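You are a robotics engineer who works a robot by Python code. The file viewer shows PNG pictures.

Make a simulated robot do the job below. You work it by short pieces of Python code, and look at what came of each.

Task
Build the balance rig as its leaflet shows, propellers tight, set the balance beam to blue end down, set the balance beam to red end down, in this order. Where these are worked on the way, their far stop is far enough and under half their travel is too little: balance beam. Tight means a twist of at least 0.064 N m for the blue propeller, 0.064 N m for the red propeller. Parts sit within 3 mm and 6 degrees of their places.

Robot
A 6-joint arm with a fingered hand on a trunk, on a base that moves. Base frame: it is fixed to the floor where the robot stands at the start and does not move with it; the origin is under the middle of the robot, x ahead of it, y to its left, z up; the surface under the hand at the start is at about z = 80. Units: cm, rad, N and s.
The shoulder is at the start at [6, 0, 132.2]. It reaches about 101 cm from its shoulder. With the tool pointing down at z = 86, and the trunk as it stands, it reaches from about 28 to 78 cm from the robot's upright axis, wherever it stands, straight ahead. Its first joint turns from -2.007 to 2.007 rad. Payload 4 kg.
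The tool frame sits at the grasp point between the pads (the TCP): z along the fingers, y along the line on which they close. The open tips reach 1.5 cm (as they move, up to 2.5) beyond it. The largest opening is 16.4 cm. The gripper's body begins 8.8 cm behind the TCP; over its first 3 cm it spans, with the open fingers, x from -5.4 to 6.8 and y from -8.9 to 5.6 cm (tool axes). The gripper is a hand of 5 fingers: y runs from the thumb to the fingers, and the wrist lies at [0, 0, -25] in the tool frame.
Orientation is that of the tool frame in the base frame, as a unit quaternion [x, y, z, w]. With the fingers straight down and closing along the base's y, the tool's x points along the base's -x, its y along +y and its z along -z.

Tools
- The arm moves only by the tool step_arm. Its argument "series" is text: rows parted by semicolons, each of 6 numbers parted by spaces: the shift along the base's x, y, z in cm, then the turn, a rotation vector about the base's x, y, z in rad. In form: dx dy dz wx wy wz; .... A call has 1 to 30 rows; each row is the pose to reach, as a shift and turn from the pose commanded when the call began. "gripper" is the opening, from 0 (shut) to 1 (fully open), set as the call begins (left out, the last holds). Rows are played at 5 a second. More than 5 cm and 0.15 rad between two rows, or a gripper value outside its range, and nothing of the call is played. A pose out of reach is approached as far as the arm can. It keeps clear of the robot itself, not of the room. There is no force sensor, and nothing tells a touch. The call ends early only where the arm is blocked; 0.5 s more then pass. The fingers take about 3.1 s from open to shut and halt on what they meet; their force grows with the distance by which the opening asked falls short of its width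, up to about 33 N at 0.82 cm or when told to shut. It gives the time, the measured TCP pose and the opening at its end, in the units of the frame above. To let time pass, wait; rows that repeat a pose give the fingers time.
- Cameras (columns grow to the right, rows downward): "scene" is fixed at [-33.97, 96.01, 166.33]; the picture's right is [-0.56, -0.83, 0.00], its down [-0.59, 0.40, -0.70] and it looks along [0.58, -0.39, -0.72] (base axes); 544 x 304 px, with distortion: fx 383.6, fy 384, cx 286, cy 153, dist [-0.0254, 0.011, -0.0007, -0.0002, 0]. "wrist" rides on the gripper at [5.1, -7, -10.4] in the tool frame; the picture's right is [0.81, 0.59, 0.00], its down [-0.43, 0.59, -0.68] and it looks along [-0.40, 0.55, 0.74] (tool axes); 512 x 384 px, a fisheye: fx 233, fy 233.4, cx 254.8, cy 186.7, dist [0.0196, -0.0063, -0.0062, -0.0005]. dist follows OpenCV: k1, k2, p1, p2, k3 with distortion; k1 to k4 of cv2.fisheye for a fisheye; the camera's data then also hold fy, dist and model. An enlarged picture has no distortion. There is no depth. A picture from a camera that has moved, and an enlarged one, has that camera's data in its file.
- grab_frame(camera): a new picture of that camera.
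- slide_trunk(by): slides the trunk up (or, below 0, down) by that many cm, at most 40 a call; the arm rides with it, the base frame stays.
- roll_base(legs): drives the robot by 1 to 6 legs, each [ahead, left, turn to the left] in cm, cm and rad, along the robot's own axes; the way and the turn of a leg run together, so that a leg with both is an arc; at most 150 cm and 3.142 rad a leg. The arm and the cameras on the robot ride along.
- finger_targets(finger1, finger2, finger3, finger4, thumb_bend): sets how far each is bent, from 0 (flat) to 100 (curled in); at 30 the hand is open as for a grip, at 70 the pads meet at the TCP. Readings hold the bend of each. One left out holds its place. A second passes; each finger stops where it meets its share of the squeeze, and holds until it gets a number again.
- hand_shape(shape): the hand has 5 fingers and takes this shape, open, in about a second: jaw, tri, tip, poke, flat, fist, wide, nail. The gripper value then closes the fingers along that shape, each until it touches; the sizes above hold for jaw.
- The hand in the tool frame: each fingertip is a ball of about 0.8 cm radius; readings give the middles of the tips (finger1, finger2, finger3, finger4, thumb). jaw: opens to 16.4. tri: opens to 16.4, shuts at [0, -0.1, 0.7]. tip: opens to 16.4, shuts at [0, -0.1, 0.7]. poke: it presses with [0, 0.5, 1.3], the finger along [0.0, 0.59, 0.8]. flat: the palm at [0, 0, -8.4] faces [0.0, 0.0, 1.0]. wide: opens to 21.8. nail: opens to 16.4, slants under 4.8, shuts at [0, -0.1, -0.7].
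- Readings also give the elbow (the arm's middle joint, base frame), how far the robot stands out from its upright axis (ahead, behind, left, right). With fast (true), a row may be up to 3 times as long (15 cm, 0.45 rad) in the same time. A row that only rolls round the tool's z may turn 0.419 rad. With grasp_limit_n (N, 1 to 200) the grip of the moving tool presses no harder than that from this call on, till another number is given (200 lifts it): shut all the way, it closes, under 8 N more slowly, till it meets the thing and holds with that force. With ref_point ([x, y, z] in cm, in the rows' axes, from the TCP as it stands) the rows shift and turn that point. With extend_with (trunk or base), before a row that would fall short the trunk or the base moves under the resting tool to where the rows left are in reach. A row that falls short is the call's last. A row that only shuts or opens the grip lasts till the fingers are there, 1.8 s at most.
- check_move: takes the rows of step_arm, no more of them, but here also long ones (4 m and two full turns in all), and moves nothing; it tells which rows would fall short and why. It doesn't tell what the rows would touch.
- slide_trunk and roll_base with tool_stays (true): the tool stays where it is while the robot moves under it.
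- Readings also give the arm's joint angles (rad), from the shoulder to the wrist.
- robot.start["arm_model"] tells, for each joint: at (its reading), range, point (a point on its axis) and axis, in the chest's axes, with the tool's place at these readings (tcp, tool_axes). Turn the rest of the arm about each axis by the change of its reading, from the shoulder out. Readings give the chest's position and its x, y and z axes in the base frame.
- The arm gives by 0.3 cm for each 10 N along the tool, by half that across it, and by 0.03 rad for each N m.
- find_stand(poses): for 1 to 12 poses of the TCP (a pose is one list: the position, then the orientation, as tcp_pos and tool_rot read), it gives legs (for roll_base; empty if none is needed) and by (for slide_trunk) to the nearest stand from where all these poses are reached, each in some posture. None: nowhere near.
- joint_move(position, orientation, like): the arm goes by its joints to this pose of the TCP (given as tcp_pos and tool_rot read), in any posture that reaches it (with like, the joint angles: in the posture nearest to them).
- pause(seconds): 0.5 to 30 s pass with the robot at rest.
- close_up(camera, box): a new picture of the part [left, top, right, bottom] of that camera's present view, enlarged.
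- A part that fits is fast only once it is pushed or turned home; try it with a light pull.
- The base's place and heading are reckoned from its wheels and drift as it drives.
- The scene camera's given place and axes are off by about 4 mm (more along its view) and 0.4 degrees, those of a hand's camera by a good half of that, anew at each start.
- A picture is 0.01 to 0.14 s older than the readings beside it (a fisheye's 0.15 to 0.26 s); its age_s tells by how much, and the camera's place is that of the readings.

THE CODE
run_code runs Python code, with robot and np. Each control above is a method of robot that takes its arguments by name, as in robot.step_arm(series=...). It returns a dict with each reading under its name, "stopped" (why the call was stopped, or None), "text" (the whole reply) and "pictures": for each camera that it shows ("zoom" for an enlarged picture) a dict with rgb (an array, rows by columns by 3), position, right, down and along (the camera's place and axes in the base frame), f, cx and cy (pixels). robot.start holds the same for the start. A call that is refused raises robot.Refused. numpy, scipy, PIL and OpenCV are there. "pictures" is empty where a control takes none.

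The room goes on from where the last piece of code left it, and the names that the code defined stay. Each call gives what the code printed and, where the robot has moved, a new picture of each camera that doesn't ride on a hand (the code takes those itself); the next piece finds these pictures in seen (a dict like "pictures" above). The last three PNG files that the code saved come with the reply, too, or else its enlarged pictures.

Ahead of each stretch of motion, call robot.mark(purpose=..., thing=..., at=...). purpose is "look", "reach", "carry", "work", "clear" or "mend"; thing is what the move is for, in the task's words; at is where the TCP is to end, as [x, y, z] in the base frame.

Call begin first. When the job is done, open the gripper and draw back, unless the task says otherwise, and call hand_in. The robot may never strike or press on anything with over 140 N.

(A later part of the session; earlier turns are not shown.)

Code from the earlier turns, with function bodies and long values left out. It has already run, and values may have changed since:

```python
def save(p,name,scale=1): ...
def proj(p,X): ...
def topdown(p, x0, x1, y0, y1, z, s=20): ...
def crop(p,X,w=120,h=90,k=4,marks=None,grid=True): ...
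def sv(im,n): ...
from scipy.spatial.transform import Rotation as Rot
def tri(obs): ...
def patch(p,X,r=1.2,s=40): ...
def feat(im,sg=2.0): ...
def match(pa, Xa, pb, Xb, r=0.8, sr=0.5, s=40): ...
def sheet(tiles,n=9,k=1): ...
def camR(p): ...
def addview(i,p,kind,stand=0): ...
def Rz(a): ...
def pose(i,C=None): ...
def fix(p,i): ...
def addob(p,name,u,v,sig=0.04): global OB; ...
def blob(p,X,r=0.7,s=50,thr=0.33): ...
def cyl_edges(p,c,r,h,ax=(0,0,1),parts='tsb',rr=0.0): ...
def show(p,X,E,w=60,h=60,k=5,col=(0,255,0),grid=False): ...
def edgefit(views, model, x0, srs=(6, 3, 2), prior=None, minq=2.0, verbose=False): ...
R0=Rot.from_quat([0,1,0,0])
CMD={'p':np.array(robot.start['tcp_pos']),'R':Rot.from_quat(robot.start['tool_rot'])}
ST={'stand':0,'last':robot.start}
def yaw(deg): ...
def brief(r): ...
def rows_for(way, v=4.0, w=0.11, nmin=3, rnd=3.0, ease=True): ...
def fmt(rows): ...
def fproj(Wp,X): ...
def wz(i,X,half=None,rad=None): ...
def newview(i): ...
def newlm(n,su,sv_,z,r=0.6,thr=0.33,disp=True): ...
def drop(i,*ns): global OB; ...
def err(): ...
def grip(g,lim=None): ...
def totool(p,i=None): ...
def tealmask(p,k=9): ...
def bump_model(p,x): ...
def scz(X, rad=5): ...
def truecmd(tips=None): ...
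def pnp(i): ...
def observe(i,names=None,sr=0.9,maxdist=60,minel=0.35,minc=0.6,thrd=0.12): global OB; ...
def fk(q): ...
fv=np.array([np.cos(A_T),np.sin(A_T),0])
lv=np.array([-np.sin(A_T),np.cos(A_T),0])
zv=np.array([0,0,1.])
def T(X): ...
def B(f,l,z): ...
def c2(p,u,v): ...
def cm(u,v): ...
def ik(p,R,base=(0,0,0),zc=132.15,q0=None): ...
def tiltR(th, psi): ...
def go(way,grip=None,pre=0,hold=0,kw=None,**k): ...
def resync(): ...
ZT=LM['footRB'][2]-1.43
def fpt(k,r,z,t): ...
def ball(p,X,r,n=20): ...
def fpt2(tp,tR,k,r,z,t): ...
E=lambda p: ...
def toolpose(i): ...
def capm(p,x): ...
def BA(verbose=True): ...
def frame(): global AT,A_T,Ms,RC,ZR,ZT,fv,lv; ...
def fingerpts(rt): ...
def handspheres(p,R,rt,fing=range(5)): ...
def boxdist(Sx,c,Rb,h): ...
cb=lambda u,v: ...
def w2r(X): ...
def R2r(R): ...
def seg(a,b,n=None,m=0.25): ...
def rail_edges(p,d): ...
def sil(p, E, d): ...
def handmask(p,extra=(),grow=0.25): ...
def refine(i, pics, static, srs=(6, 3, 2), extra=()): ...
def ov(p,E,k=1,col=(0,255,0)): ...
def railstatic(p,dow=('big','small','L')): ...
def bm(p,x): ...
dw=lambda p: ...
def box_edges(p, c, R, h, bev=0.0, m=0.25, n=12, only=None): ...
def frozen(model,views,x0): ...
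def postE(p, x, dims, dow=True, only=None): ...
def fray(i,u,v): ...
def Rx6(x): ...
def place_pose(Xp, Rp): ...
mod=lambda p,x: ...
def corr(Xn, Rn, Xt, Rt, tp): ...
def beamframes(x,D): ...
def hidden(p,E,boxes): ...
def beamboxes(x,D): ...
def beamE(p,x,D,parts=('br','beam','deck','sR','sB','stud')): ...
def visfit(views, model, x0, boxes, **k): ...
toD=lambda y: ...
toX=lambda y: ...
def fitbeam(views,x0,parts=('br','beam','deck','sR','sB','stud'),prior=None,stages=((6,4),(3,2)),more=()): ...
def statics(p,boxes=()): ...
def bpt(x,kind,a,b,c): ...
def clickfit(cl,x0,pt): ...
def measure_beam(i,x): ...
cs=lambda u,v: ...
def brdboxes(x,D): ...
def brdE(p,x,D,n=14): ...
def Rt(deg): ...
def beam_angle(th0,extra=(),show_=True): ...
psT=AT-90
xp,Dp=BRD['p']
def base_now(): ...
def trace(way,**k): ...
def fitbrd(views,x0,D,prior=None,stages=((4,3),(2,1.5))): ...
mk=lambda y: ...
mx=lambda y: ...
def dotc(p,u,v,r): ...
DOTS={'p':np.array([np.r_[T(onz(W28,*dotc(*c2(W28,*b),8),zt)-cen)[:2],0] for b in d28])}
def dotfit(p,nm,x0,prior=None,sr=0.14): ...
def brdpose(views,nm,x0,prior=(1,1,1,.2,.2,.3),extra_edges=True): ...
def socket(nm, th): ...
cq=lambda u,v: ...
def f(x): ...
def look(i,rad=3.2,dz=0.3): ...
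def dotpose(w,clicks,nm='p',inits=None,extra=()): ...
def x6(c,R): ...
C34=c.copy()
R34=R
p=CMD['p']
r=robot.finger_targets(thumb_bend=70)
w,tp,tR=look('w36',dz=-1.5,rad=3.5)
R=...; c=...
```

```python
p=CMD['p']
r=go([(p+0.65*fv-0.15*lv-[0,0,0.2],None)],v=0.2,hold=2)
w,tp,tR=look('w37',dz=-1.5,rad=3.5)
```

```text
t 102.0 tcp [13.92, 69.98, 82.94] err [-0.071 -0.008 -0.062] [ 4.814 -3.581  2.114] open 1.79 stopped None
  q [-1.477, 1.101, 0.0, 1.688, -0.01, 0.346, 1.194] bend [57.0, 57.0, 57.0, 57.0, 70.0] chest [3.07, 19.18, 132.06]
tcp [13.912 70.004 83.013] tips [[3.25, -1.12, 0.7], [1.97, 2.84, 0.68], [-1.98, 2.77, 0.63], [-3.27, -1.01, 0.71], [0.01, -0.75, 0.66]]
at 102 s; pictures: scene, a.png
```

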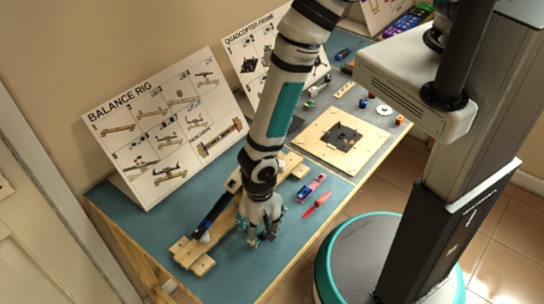

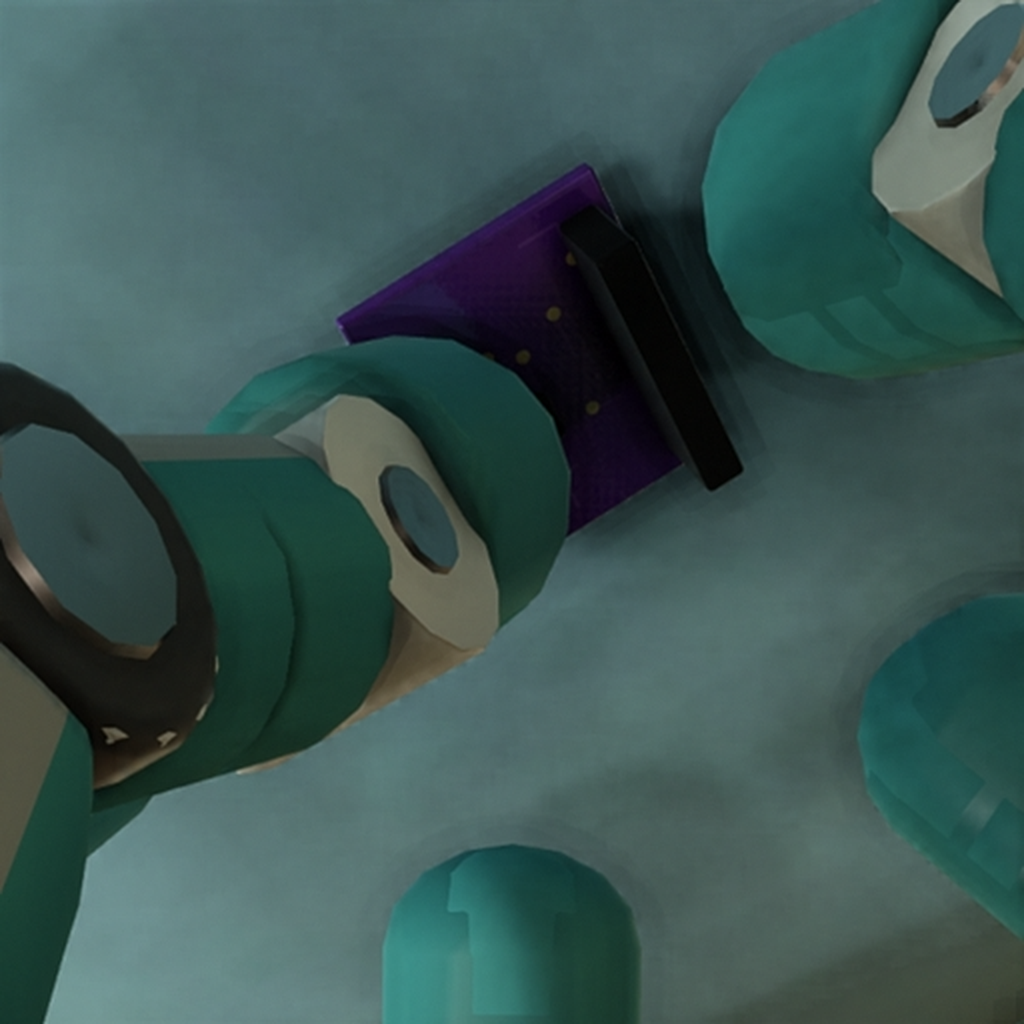

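```python
p=CMD['p']
r=go([(p+[0,0,2.0],None),(p+[0,0,3.6]-2.5*fv,None)],v=1.5,rnd=0.8)
r=robot.hand_shape(shape='jaw');brief(r)
r=robot.pause(seconds=0.5);brief(r)
newview('w38');ST['wv']='w38';im=observe('w38');tp,tR=toolpose('w38');print(tp,r['fingertips'])
cg=C34+1.15*fv;cg[2]=ZT+1.1
w=wz('w38',cg,rad=2.0);save(w,'a.png',2);s=scz(cg,3);sv(crop(s,cg,80,80,6),'b.png')
```

```text
t 103.5 tcp [11.59, 69.31, 86.59] err [-0.006  0.041 -0.012] [ 5.225 -6.379  2.114] open 1.79 stopped None
  q [-1.522, 0.997, 0.0, 1.773, -0.014, 0.363, 1.243] bend [57.0, 57.0, 57.0, 57.0, 70.0] chest [3.05, 19.17, 132.06]
t 104.4 tcp [11.58, 69.26, 86.62] err [-0.016 -0.009  0.018] [ 4.814 -3.581  2.114] open 15.61 stopped None
  q [-1.522, 0.997, 0.0, 1.775, -0.012, 0.363, 1.241] bend [31.0, 31.0, 31.0, 30.0, 32.0] chest [3.05, 19.17, 132.06]
t 105.0 tcp [11.59, 69.26, 86.62] err [-0.006 -0.009  0.018] [ 4.814 -3.581  2.114] open 16.32 stopped None
  q [-1.522, 0.997, 0.0, 1.775, -0.012, 0.363, 1.241] bend [30.0, 30.0, 30.0, 30.0, 30.0] chest [3.05, 19.17, 132.06]
pnp w38 [ 0.109  0.03  -0.012] [-3.297 -0.77   2.095] {'oh1': 0.01, 'footLF': 0.01, 'railL': 0.01, 'footLB': 0.06}
[11.509 69.397 86.623] [[8.47, -2.7, 0.71], [5.34, 7.17, 0.58], [-5.29, 7.35, 0.75], [-8.47, -2.84, 0.71], [-0.05, -8.93, 0.59]]
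at 105 s; pictures: scene, a.png, b.png
```

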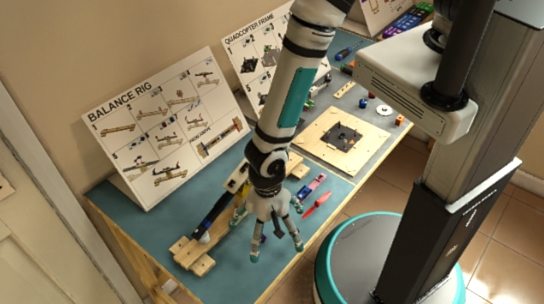

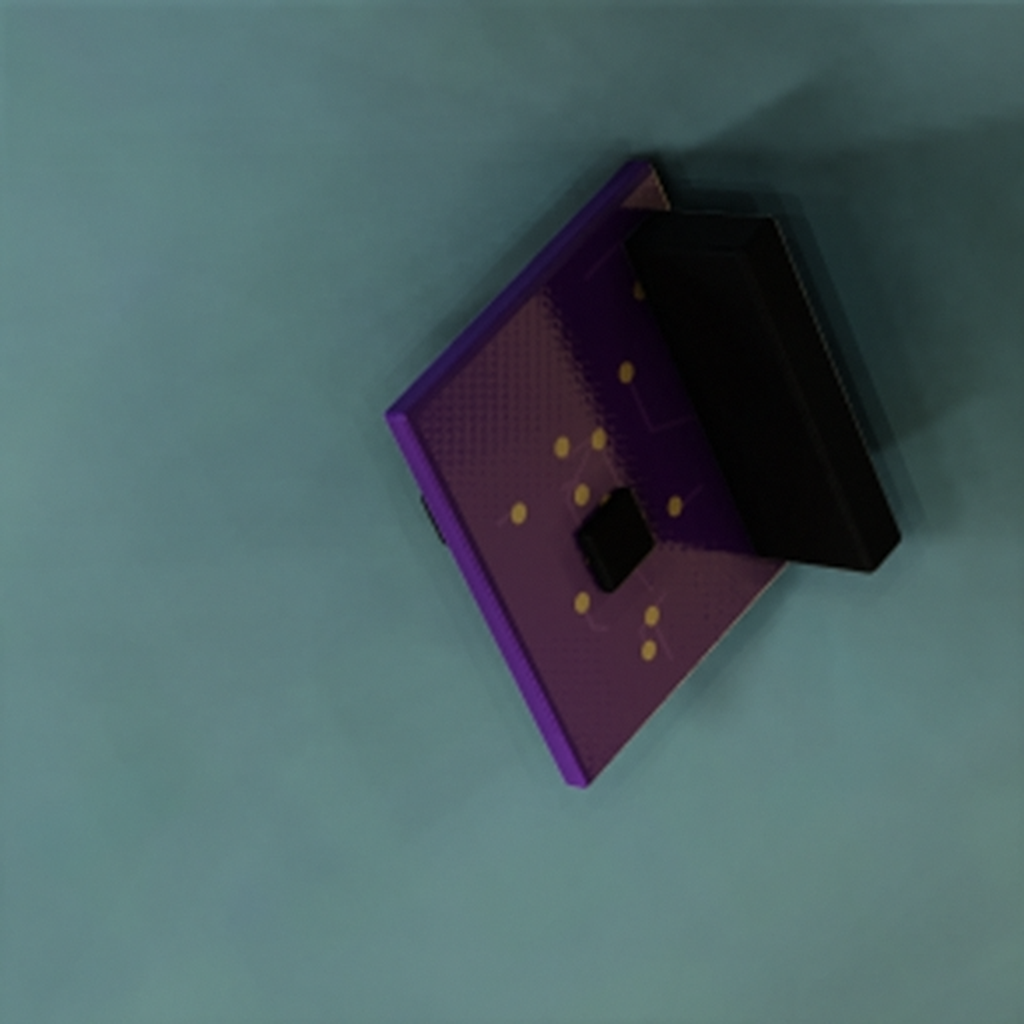

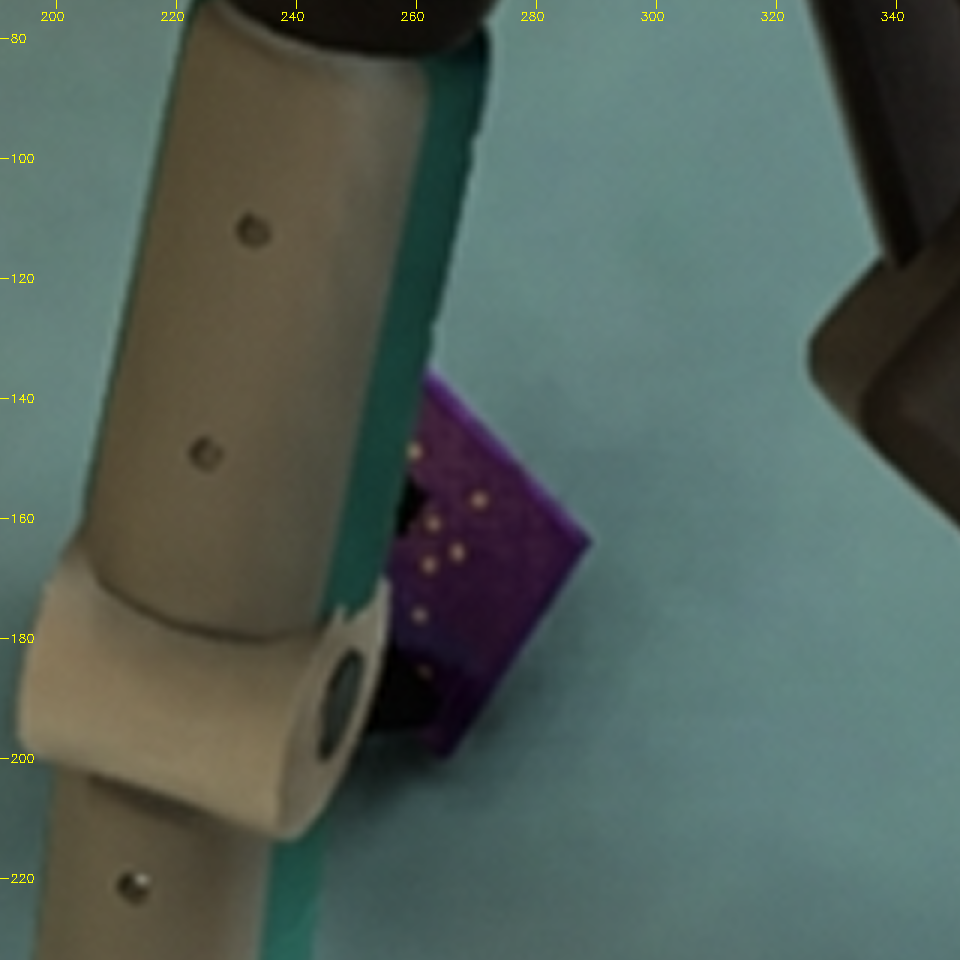

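```python
c,R=dotpose(w,[(518,513),(562,447),(582,494),(598,438),(626,372),(582,603),(649,649),(651,615),(675,506)],extra=[((.628,.99,.72),744,250),((.88,.99,.72),774,218),((.628,-.99,.72),873,573),((.88,-.99,.72),901,538),((-.99,1.18,0),404,413),((-.99,-1.18,0),586,785)])
cc=proj(s,cg);cq=lambda u,v:(round(cc[0]-80)+(u-2.5)/6,round(cc[1]-80)+(v-2.5)/6)
for k,q in {0:(479,499),1:(457,552),2:(433,523),3:(429,565),4:(419,615)}.items(): print(proj(s,c+R.apply(DOTS['p'][k]))-cq(*q))
for q in [(-1,1.18,-.16),(1,1.18,-.16),(-1,-1.18,-.16),(1,-1.18,-.16),(-.33,.68,-1.0),(.33,.68,-1.0),(-.33,-.68,-1.0),(.33,-.68,-1.0)]: print(q,T(c+R.apply(q)-tp)[:2],round((c+R.apply(q))[2]-ZT,2))
print(T(c))
```

```text
res 1.58 c [ 1.817  1.11  -5.563] z 1.0343189168033433 axes(T) f [ 0.123  0.685 -0.718] l [-0.981  0.192  0.014] n [0.148 0.703 0.696]
[ 0.954 -0.202]
[ 0.869 -0.217]
[ 0.902 -0.079]
[ 0.962 -0.263]
[ 0.949 -0.129]
(-1, 1.18, -0.16) [0.512 0.539] 1.66
(1, 1.18, -0.16) [0.758 1.909] 0.22
(-1, -1.18, -0.16) [2.828 0.087] 1.62
(1, -1.18, -0.16) [3.074 1.457] 0.19
(-0.33, 0.68, -1.0) [0.961 0.312] 0.59
(0.33, 0.68, -1.0) [1.043 0.764] 0.11
(-0.33, -0.68, -1.0) [2.296 0.051] 0.57
(0.33, -0.68, -1.0) [2.377 0.503] 0.09
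[32.808 64.261 81.06 ]
at 105 s; pictures: none, as the robot has not moved
```

```python
los=c-w['position'];los/=np.linalg.norm(los);c=c+los*(0.15/-los[2])
hd=np.cross(R.apply([0,1,0]),zv);hd/=np.linalg.norm(hd)   # level direction toward the header
piv=c+R.apply([.3,0,-1.0]);print(T(hd),T(piv),piv[2]-ZT);piv[2]=ZT
azh=np.degrees(np.arctan2(*T(hd)[[1,0]]));psQ=psT+(azh+180-252);print(azh,psQ)
def go_w(pts,**k):   # world points, using the last fitted offset between the hand and its command
    off=ST['off'];return go([(np.asarray(p)-off,R_) for p,R_ in pts],**k)
ST['off']=toolpose('w38')[0]-CMD['p'];print(ST['off'])
start=piv+hd*(1.15+0.8)+[0,0,2.55]
r=go_w([(start+[0,0,1.8],R2r(yaw(psQ)))],grip=0.32,v=0.7,hold=3)
r=robot.finger_targets(finger4=70);brief(r);print(r['fingertips'])
r=go_w([(start,None)],v=0.6,hold=2)
newview('w39');ST['wv']='w39';im=observe('w39');tp,tR=toolpose('w39');print('tcp',tp,start,r['fingertips'])
w=wz('w39',c,rad=2.5);sv(ov(w,brdE(w,x6(c,R),Dp),2),'a.png')
```

```text
[0.192 0.981 0.   ] [32.781 63.725 79.999] -0.026911832179976614
78.9521353894675 -66.32518229772839
[-0.087  0.128  0.021]
t 107.6 tcp [13.09, 72.34, 84.49] err [0.137 0.066 0.135] [ 1.675 -1.095 -2.689] open 5.26 stopped None
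  q [-1.497, 1.094, 0.0, 1.627, -0.005, 0.415, 1.091] bend [57.0, 58.0, 57.0, 58.0, 57.0] chest [3.06, 19.19, 132.06]
t 108.9 tcp [13.09, 72.34, 84.49] err [0.137 0.066 0.135] [ 1.675 -1.095 -2.689] open 2.54 stopped None
  q [-1.497, 1.094, 0.0, 1.627, -0.005, 0.414, 1.093] bend [57.0, 57.0, 57.0, 64.0, 57.0] chest [3.06, 19.19, 132.06]
[[3.3, -1.14, 0.73], [2.01, 2.74, 0.63], [-1.93, 2.69, 0.69], [-1.66, -0.58, 0.89], [0.01, -3.42, 0.72]]
t 110.2 tcp [13.03, 72.06, 82.58] err [ 0.077 -0.214  0.025] [ 1.675 -1.095 -2.689] open 2.54 stopped None
  q [-1.497, 1.136, 0.0, 1.604, -0.005, 0.394, 1.093] bend [57.0, 57.0, 57.0, 70.0, 57.0] chest [3.06, 19.19, 132.06]
pnp w39 [ 0.042  0.006 -0.029] [-1.038  0.33   0.055] {'footLF': 0.01, 'railL': 0.03}
tcp [12.869 72.23  82.632] [12.866 72.402 82.576] [[3.3, -1.14, 0.73], [2.01, 2.74, 0.63], [-1.93, 2.69, 0.69], [-0.83, -0.31, 0.71], [0.01, -3.42, 0.72]]
at 110 s; pictures: scene, a.png
```

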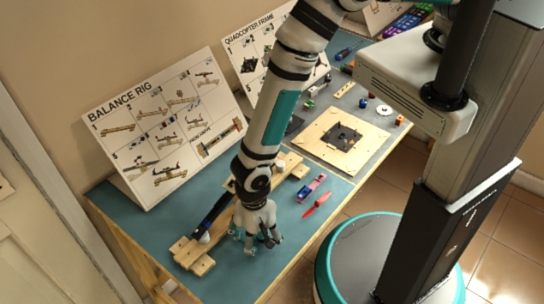

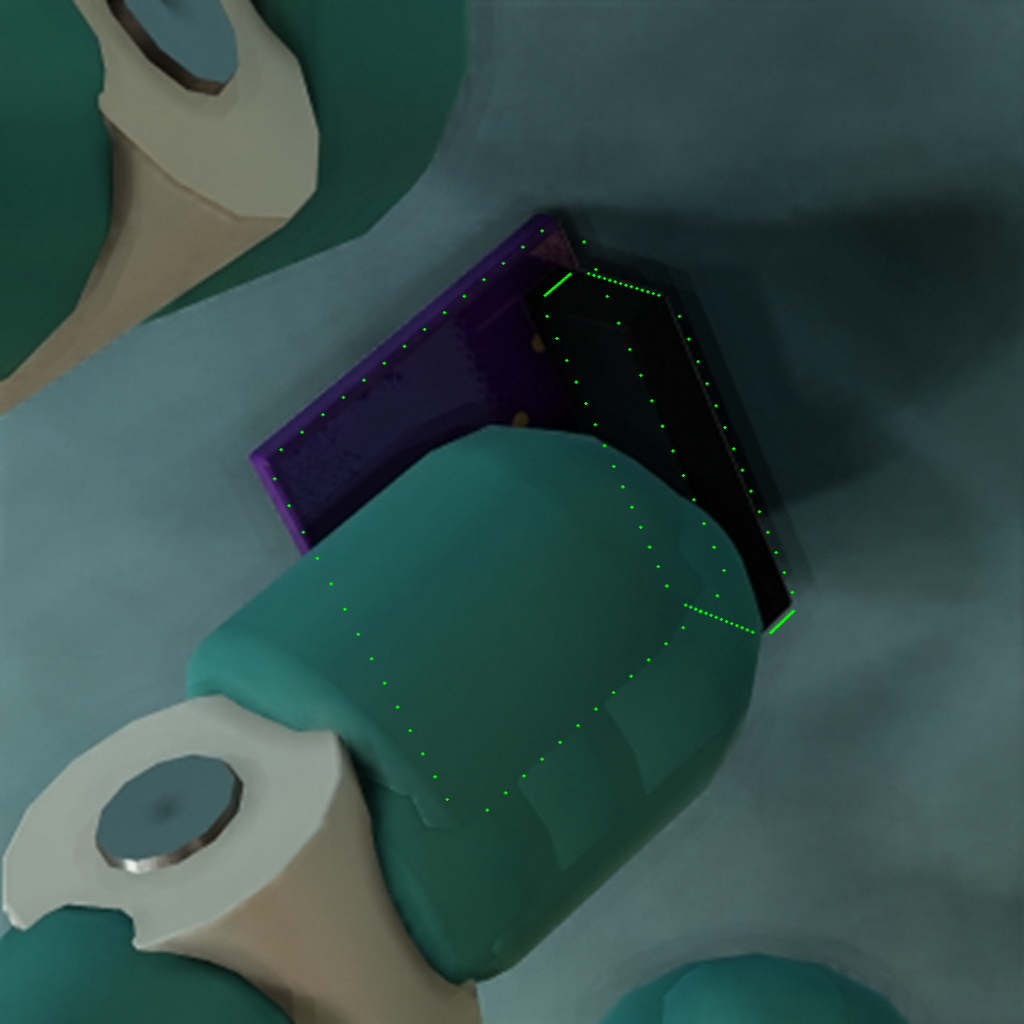

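```python
r=go([(CMD['p']-1.3*hd,None)],v=0.2,hold=2)
newview('w40');ST['wv']='w40';im=observe('w40',['footLF','railL','footLB','oh1']);tp,tR=toolpose('w40');print('tcp',T(tp-piv),r['fingertips'])
w=wz('w40',c,rad=2.5);im=np.clip(w['rgb'].astype(float)*1.8,0,255).astype(np.uint8);save(dict(rgb=im),'a.png',2)
```

```text
t 112.5 tcp [13.04, 70.94, 82.72] err [-0.041 -0.041  0.165] [ 3.35  -2.189 -2.689] open 2.54 stopped None
  q [-1.494, 1.121, 0.0, 1.648, -0.007, 0.365, 1.089] bend [57.0, 57.0, 57.0, 70.0, 57.0] chest [3.06, 19.18, 132.06]
pnp w40 [-0.027  0.05  -0.027] [-0.124  1.347  2.324] {'footLF': 0.01, 'railL': 0.03}
tcp [0.086 0.612 2.574] [[3.3, -1.14, 0.73], [2.01, 2.74, 0.63], [-1.93, 2.69, 0.69], [-0.7, -0.28, 0.69], [0.01, -3.42, 0.72]]
at 113 s; pictures: scene, a.png
```

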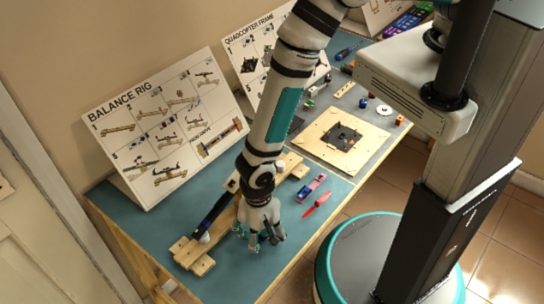

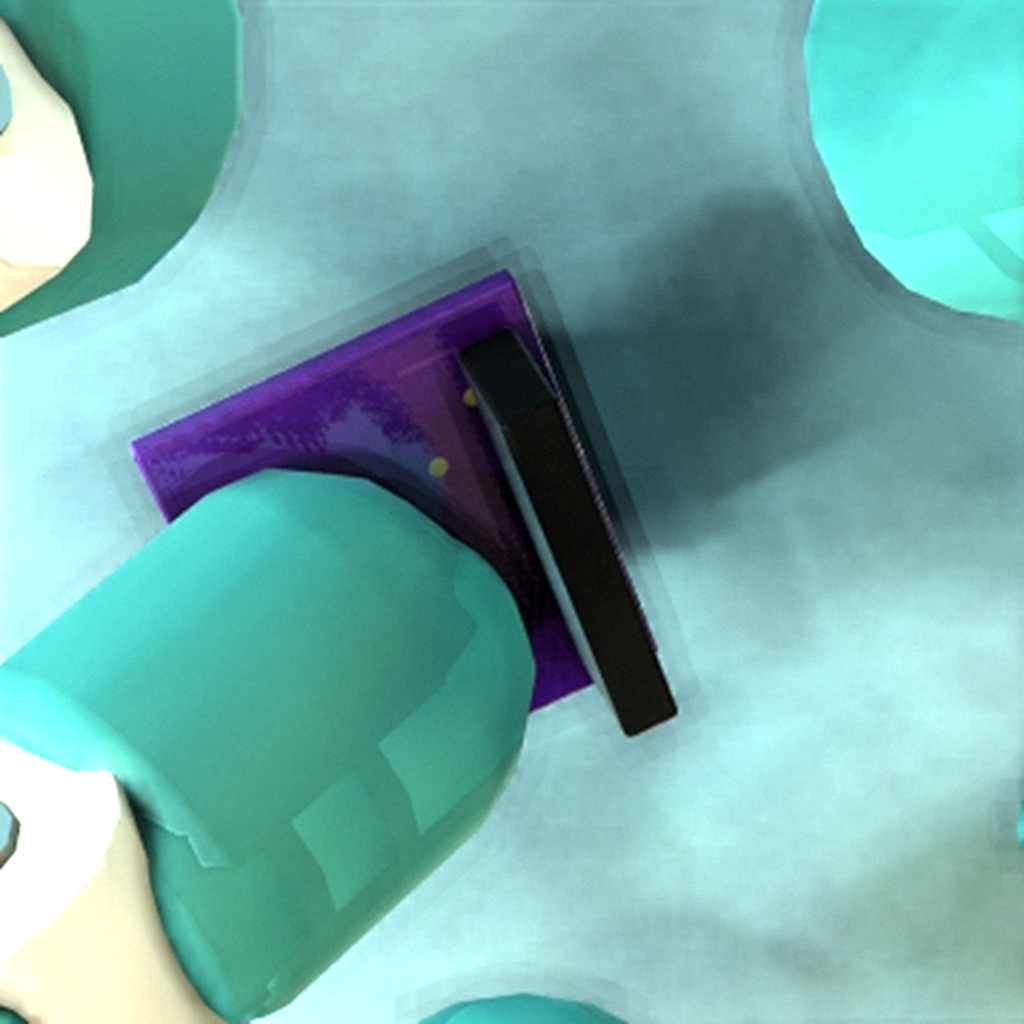

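```python
c,R=dotpose(w,[None,None,None,None,(438,466),None,None,None,None],extra=[((.628,.99,.72),503,427),((.88,.99,.72),555,402),((.628,-.99,.72),629,736),((.88,-.99,.72),677,713),((-.99,1.18,0),134,458),((.99,1.18,0),514,287),((-.99,1.18,-.16),131,441),((.99,1.18,-.16),506,269),((.628,.99,0),459,352),((.88,.99,0),511,329)])
print('lean',np.degrees(np.arcsin(R.apply([0,0,1])@hd)),'ball in board axes',R.inv().apply(tp+tR.apply([-.76,-.25,.69])-c))
for q in [(-.3,0,-1.0),(.3,0,-1.0)]: print(q,T(c+R.apply(q)-piv))
```

```text
res 0.97 c [-0.185 -0.585 -1.463] z 1.110644392279852 axes(T) f [ 0.178  0.941 -0.289] l [-0.98   0.196  0.036] n [0.09  0.277 0.957]
lean 16.785278154251962 ball in board axes [-0.403 -0.039  0.685]
(-0.3, 0, -1.0) [-0.243 -0.531  0.241]
(0.3, 0, -1.0) [-0.137  0.033  0.067]
at 113 s; pictures: none, as the robot has not moved
```

```python
r=go([(CMD['p']-0.6*hd-[0,0,0.1],None)],v=0.15,hold=2)
newview('w41');ST['wv']='w41';im=observe('w41',['footLF','railL','footLB','oh1']);tp,tR=toolpose('w41');print('tcp',T(tp-piv),r['fingertips'])
w=wz('w41',c,rad=2.5);im=np.clip(w['rgb'].astype(float)*1.8,0,255).astype(np.uint8);save(dict(rgb=im),'a.png',2)
```

```text
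t 114.6 tcp [13.14, 70.42, 82.58] err [-0.     0.036  0.125] [ 3.35  -2.189 -2.689] open 2.54 stopped None
  q [-1.492, 1.115, 0.0, 1.667, -0.007, 0.353, 1.089] bend [57.0, 57.0, 57.0, 70.0, 57.0] chest [3.06, 19.17, 132.06]
pnp w41 [-0.018  0.044 -0.055] [-1.099  2.448  1.537] {'footLF': 0.01, 'railL': 0.04}
tcp [-0.01   0.058  2.457] [[3.3, -1.14, 0.73], [2.01, 2.74, 0.63], [-1.93, 2.69, 0.69], [-0.7, -0.28, 0.69], [0.01, -3.42, 0.72]]
at 115 s; pictures: scene, a.png
```

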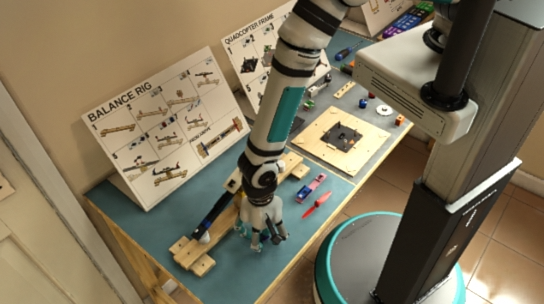

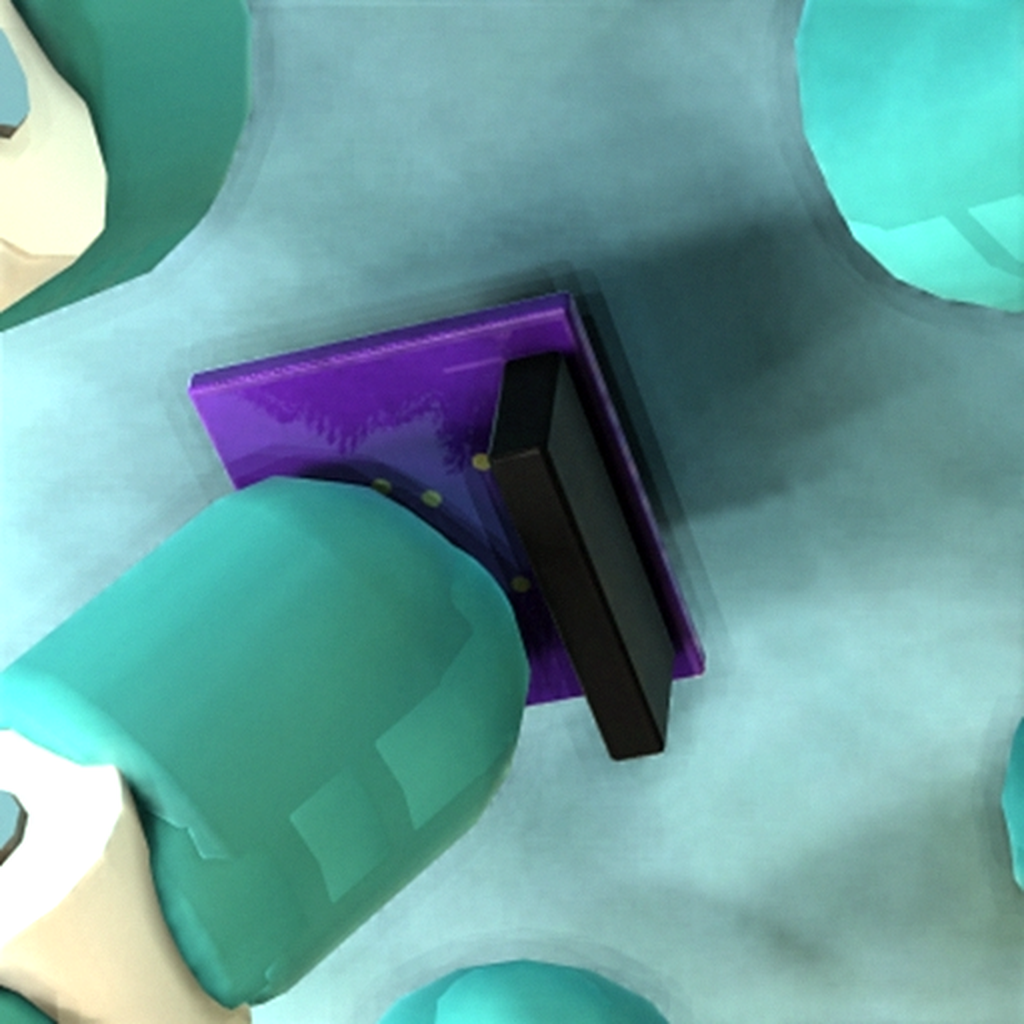

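```python
c,R=dotpose(w,[None,None,None,(431,498),(482,461),None,None,None,(520,584)],extra=[((.628,.99,.72),491,458),((.88,.99,.72),543,447),((.628,-.99,.72),614,760),((.88,-.99,.72),665,751),((-.99,1.18,0),190,392),((.99,1.18,0),567,309),((-.99,1.18,-.16),194,374),((.99,1.18,-.16),570,291),((.99,-1.18,0),703,674)])
print('lean',np.degrees(np.arcsin(R.apply([0,0,1])@hd)),'ball in board axes',R.inv().apply(tp+tR.apply([-.76,-.25,.69])-c))
for q in [(-.3,0,-1.0),(.3,0,-1.0)]: print(q,T(c+R.apply(q)-piv))
```

```text
res 1.5 c [-0.173 -0.368 -1.349] z 1.107791269817298 axes(T) f [0.199 0.974 0.11 ] l [-0.98   0.197  0.029] n [ 0.007 -0.113  0.994]
lean -6.316957436768368 ball in board axes [-0.329 -0.078  0.7  ]
(-0.3, 0, -1.0) [-0.249 -0.489  0.081]
(0.3, 0, -1.0) [-0.13   0.096  0.147]
at 115 s; pictures: none, as the robot has not moved
```

```python
r=go([(CMD['p']+[0,0,0.5],None)],v=0.1,hold=1)
r=grip(0.25,8)
newview('w42');ST['wv']='w42';im=observe('w42',['footLF','railL','footLB','oh1']);tp,tR=toolpose('w42');print('tcp',T(tp-piv),r['fingertips'])
w=wz('w42',c,rad=2.5);im=np.clip(w['rgb'].astype(float)*1.8,0,255).astype(np.uint8);save(dict(rgb=im),'a.png',2)
```

```text
t 117.2 tcp [13.18, 70.22, 82.94] err [ 0.04  -0.164 -0.015] [ 4.444 -0.514 -2.689] open 2.54 stopped None
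  q [-1.491, 1.103, 0.0, 1.679, -0.007, 0.353, 1.086] bend [57.0, 57.0, 57.0, 70.0, 57.0] chest [3.06, 19.17, 132.06]
t 118.1 tcp [13.17, 70.25, 82.95] err [ 0.03  -0.134 -0.005] [ 1.675 -1.095 -2.689] open 4.17 stopped None
  q [-1.491, 1.103, 0.0, 1.679, -0.007, 0.353, 1.086] bend [60.0, 60.0, 60.0, 60.0, 60.0] chest [3.06, 19.18, 132.06]
  tips [[2.84, -0.9, 0.65], [1.66, 2.26, 0.62], [-1.74, 2.3, 0.51], [-2.72, -0.98, 0.57], [-0.02, -2.89, 0.68]]
pnp w42 [ 0.044 -0.004 -0.026] [-1.115 -0.027 -0.329] {'footLF': 0.01, 'railL': 0.02}
tcp [-0.028 -0.093  2.95 ] [[2.84, -0.9, 0.65], [1.66, 2.26, 0.62], [-1.74, 2.3, 0.51], [-2.72, -0.98, 0.57], [-0.02, -2.89, 0.68]]
at 118 s; pictures: scene, a.png
```

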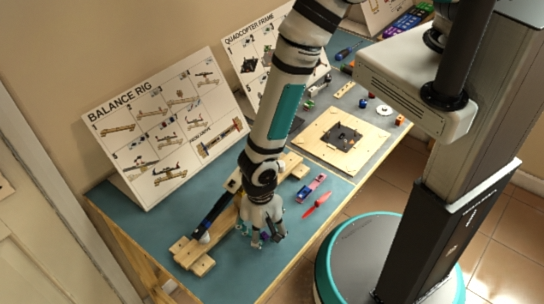

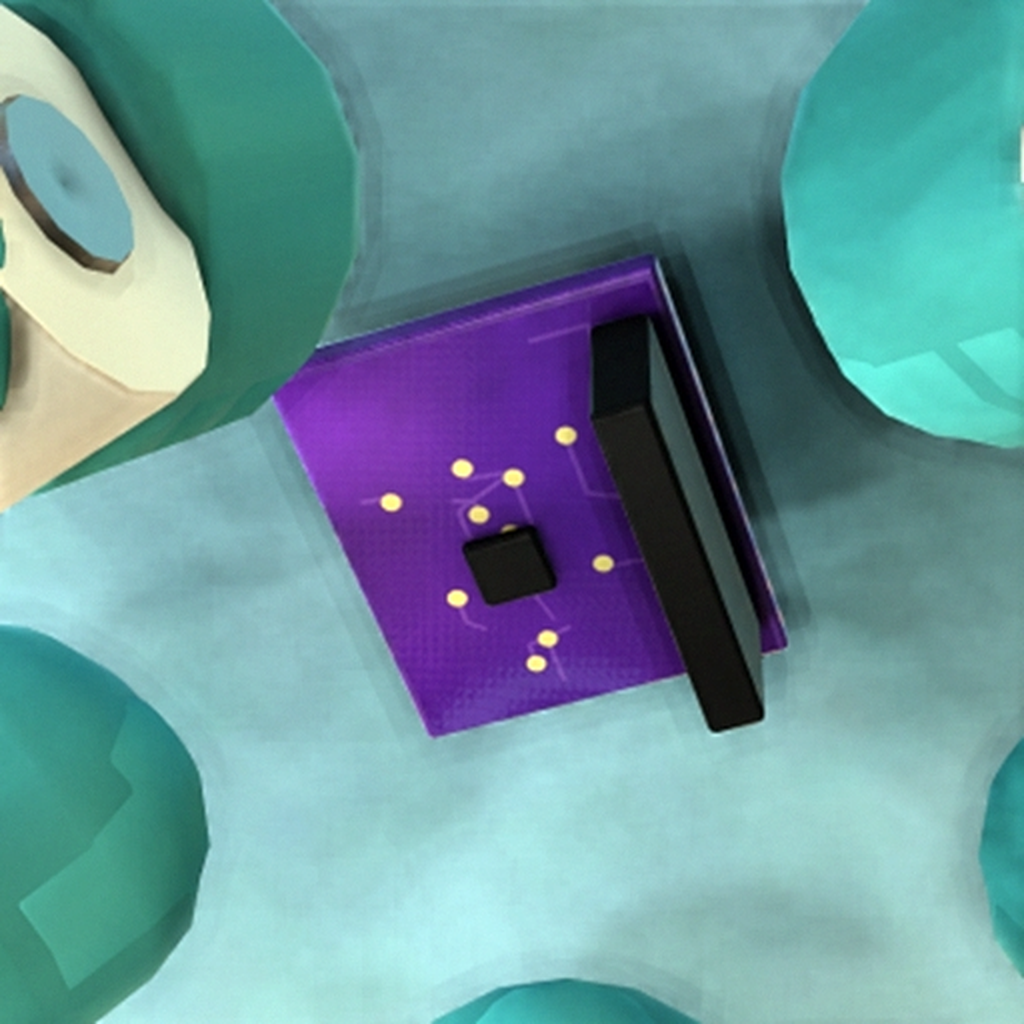

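```python
c,R=dotpose(w,[(390,502),(462,468),(479,514),(513,477),(565,435),(457,598),(536,663),(547,638),(603,563)],extra=[((.628,.99,.72),594,417),((.88,.99,.72),648,405),((.628,-.99,.72),713,733),((.88,-.99,.72),764,719),((.99,1.18,0),656,274),((-.99,-1.18,0),433,738),((.99,-1.18,0),786,647)])
hd=R.apply([1,0,0]);hd[2]=0;hd/=np.linalg.norm(hd);azh=np.degrees(np.arctan2(*T(hd)[[1,0]]))
now=np.degrees((tR*R0.inv()).as_rotvec()[2]);psQ=psT+(azh+180-252);print(azh,psQ,now)
tgt=c+0.15*hd+[0,0,0.62]
d=tgt-tp;print(T(d))
Rn=Rot.from_rotvec([0,0,np.radians(psQ-now)])*CMD['R']
r=go([(CMD['p']+d+[0,0,.5],Rn),(CMD['p']+d,None)],v=0.4,rnd=0.2,hold=2)
newview('w43');ST['wv']='w43';im=observe('w43',['footLF','railL','footLB','oh1']);tp,tR=toolpose('w43');print('tcp',T(tp-tgt),tp[2]-ZT,r['fingertips'])
w=wz('w43',c,rad=2.2);x=brdpose([w],'p',x6(c,R),prior=(1,1,1,.01,.01,.1));print(tR.inv().apply(x[:3]-tp),x[2]-ZT)
sv(ov(w,brdE(w,x,Dp),2),'a.png')
```

```text
res 1.53 c [-0.237 -0.098 -1.76 ] z 1.189578346746444 axes(T) f [0.195 0.981 0.007] l [-0.98   0.194  0.03 ] n [ 0.029 -0.012  1.   ]
78.77573932516341 -66.50157836203252 -66.50994683498132
[-0.208  0.049 -1.14 ]
t 119.6 tcp [13.02, 70.33, 81.83] err [ 0.093 -0.041  0.015] [ 3.35  -2.189 -2.835] open 4.19 stopped None
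  q [-1.496, 1.134, 0.0, 1.653, -0.007, 0.346, 1.091] bend [60.0, 60.0, 60.0, 60.0, 60.0] chest [3.06, 19.18, 132.06]
pnp w43 [0.044 0.009 0.011] [ 0.104 -0.832 -0.125] {'footLF': 0.02, 'railL': 0.02}
tcp [ 0.069  0.14  -0.111] 1.6985913378042454 [[2.84, -0.9, 0.65], [1.66, 2.26, 0.62], [-1.74, 2.3, 0.51], [-2.72, -0.98, 0.57], [0.02, -2.85, 0.55]]
 dots 9 rms 1.27 [12.922 70.187 81.052  0.005  0.02   1.67 ]
[-0.315 -0.082  0.672] 1.0260420017002332
at 120 s; pictures: scene, a.png
```

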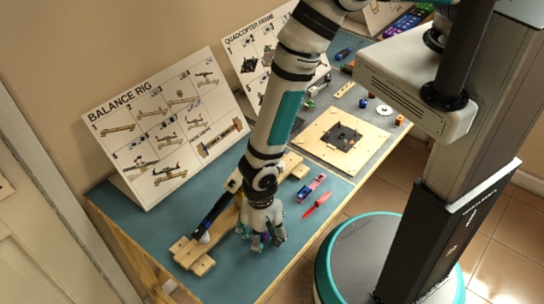

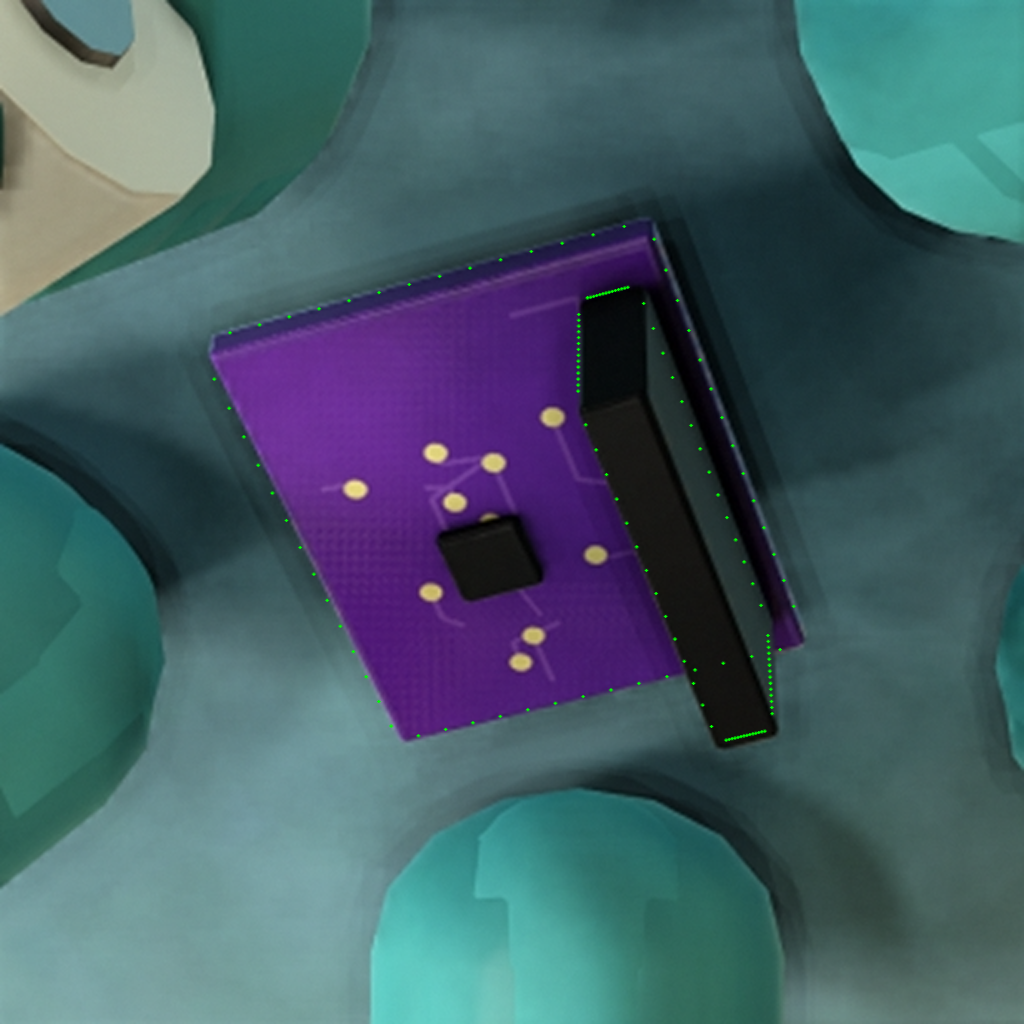

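```python
r=go([(CMD['p']-0.18*hd-[0,0,0.06],None)],nmin=2)
r=grip(0,8)
newview('w44');ST['wv']='w44';im=observe('w44',['footLF','railL','footLB','oh1']);tp,tR=toolpose('w44');print('tcp',tp[2]-ZT)
w=wz('w44',c,rad=2.2);x=brdpose([w],'p',x,prior=(1,1,1,.1,.1,.1));print(tR.inv().apply(x[:3]-tp),x[2]-ZT)
sv(ov(w,brdE(w,x,Dp)+[x[:3]+Rx6(x).apply(DOTS['p'])],2),'a.png')
```

```text
t 120.2 tcp [13.08, 70.13, 81.76] err [ 0.136 -0.062  0.005] [ 3.349 -2.188 -0.066] open 4.19 stopped None
  q [-1.494, 1.133, 0.0, 1.662, -0.007, 0.34, 1.089] bend [60.0, 60.0, 60.0, 60.0, 60.0] chest [3.06, 19.18, 132.06]
t 121.5 tcp [13.09, 70.12, 81.76] err [ 0.146 -0.072  0.005] [ 3.35  -2.189 -2.835] open 2.11 stopped None
  q [-1.494, 1.133, 0.0, 1.662, -0.007, 0.34, 1.089] bend [65.0, 65.0, 64.0, 65.0, 65.0] chest [3.06, 19.17, 132.06]
  tips [[1.87, -0.46, 0.64], [1.02, 1.46, 0.72], [-1.19, 1.73, 0.67], [-1.73, -0.59, 0.69], [0.05, -1.91, 0.7]]
pnp w44 [-0.086  0.054 -0.039] [-0.207  1.954  3.853] {'footLF': 0.01, 'railL': 0.02}
tcp 1.7433132065229557
 dots 9 rms 1.28 [13.02  70.192 80.984  0.006  0.004  1.664]
[-0.213 -0.024  0.785] 0.9576433154324064
at 122 s; pictures: scene, a.png
```

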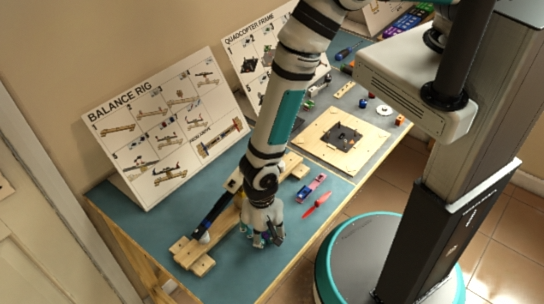

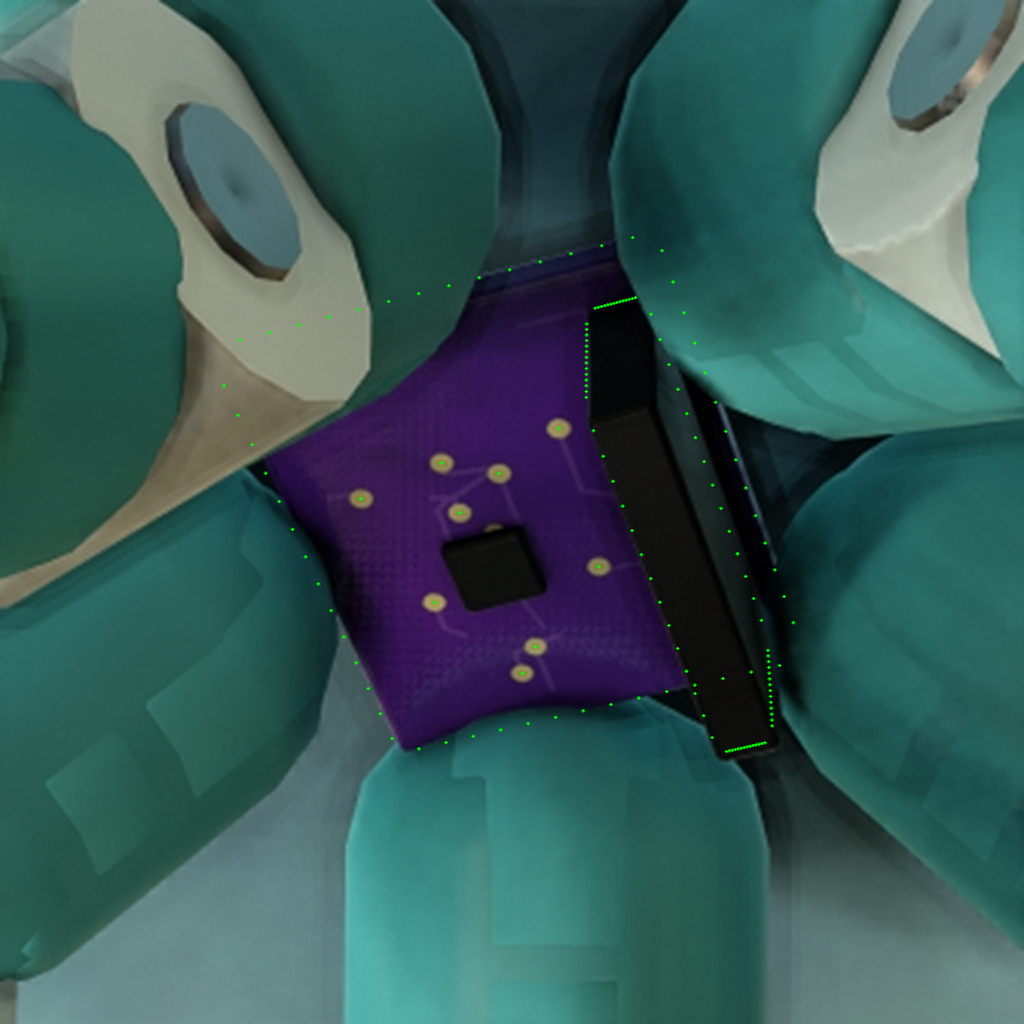

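```python
r=go([(CMD['p']+[0,0,0.8],None)],v=0.3,hold=3);print(r['fingertips'])
newview('w45');ST['wv']='w45';im=observe('w45',['footLF','railL','footLB','oh1']);tp,tR=toolpose('w45');print('tcp',tp[2]-ZT)
x[2]+=0.75
w=wz('w45',x[:3],rad=2.2);x=brdpose([w],'p',x,prior=(1,1,1,.1,.1,.1));print(tR.inv().apply(x[:3]-tp),x[2]-ZT)
sv(ov(w,brdE(w,x,Dp)+[x[:3]+Rx6(x).apply(DOTS['p'])],2),'a.png')
```

```text
t 123.1 tcp [13.01, 70.3, 82.54] err [ 0.066  0.108 -0.015] [ 3.35  -2.189 -2.835] open 1.81 stopped None
  q [-1.496, 1.115, 0.0, 1.67, -0.007, 0.349, 1.091] bend [69.0, 69.0, 67.0, 67.0, 66.0] chest [3.06, 19.18, 132.06]
[[1.19, -0.37, 0.51], [0.82, 0.87, 0.53], [-0.9, 1.19, 0.53], [-1.38, -0.57, 0.48], [0.04, -1.38, 0.57]]
pnp w45 [0.019 0.005 0.005] [ 0.054 -0.364 -0.042] {'footLF': 0.0, 'railL': 0.01}
tcp 2.394641982864556
 dots 4 rms 1.46 [13.366 69.634 80.275  0.046 -0.02   1.593]
[-0.943  0.089  2.145] 0.24882493796197025
at 123 s; pictures: scene, a.png
```

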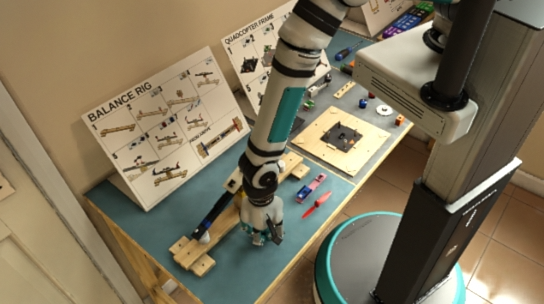

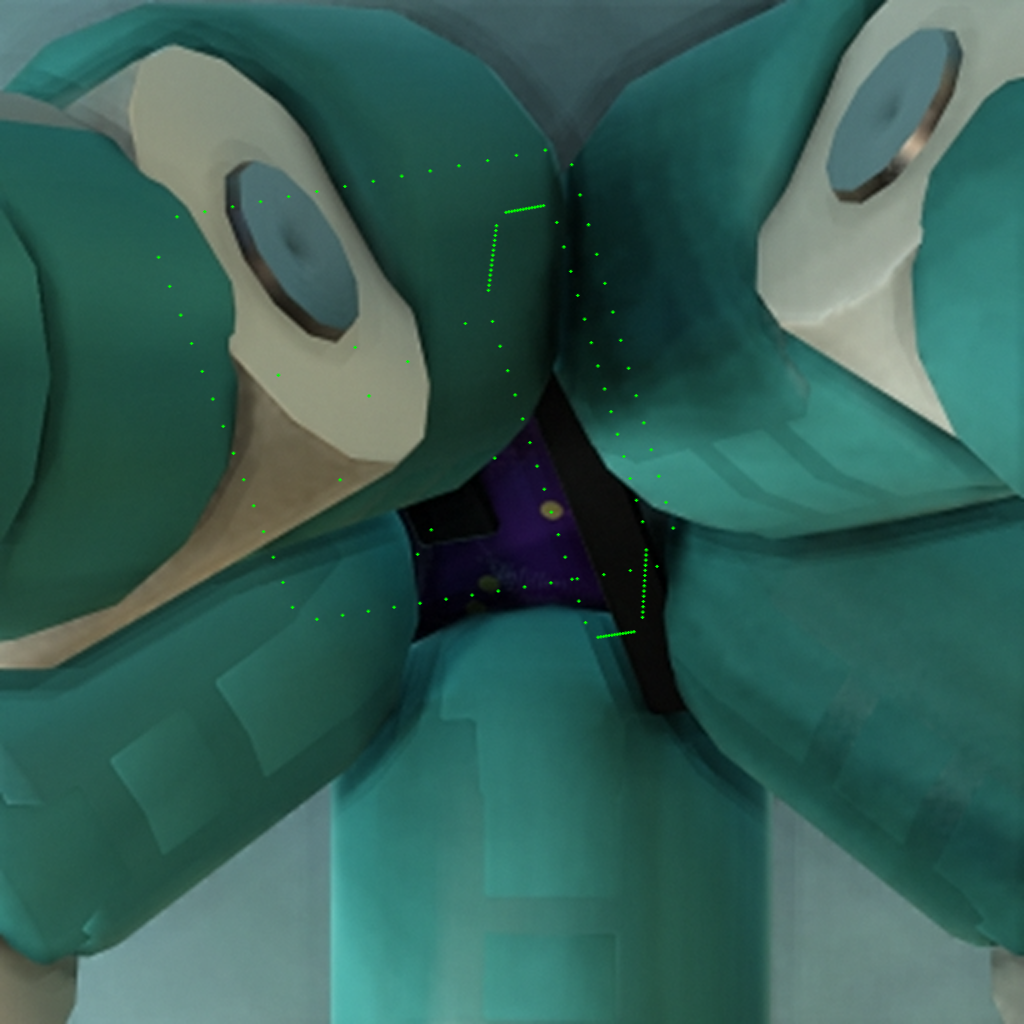

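```python
r=go([(CMD['p']+[0,0,0.3],None)],v=0.15)
r=grip(0.25,8)
newview('w46');ST['wv']='w46';im=observe('w46',['footLF','railL','footLB','oh1']);tp,tR=toolpose('w46');print('tcp',tp[2]-ZT)
w=wz('w46',c,rad=2.5);im=np.clip(w['rgb'].astype(float)*1.6,0,255).astype(np.uint8);save(dict(rgb=im),'a.png',2)
```

```text
t 123.9 tcp [12.83, 70.24, 82.76] err [-0.114  0.048 -0.095] [ 3.35  -2.189 -2.835] open 1.81 stopped None
  q [-1.497, 1.112, 0.0, 1.672, -0.007, 0.351, 1.093] bend [69.0, 69.0, 67.0, 67.0, 66.0] chest [3.06, 19.18, 132.06]
t 125.4 tcp [12.83, 70.25, 82.76] err [-0.114  0.058 -0.095] [ 3.35  -2.189 -2.835] open 4.16 stopped None
  q [-1.497, 1.112, 0.0, 1.672, -0.007, 0.351, 1.093] bend [60.0, 60.0, 60.0, 61.0, 60.0] chest [3.06, 19.18, 132.06]
  tips [[2.7, -0.82, 0.68], [1.58, 2.3, 0.54], [-1.56, 2.27, 0.68], [-2.57, -0.88, 0.57], [0.01, -2.78, 0.55]]
pnp w46 [-0.019 -0.006 -0.037] [-1.063  0.999  0.62 ] {'footLF': 0.0, 'railL': 0.01}
tcp 2.54432811387629
at 125 s; pictures: scene, a.png
```

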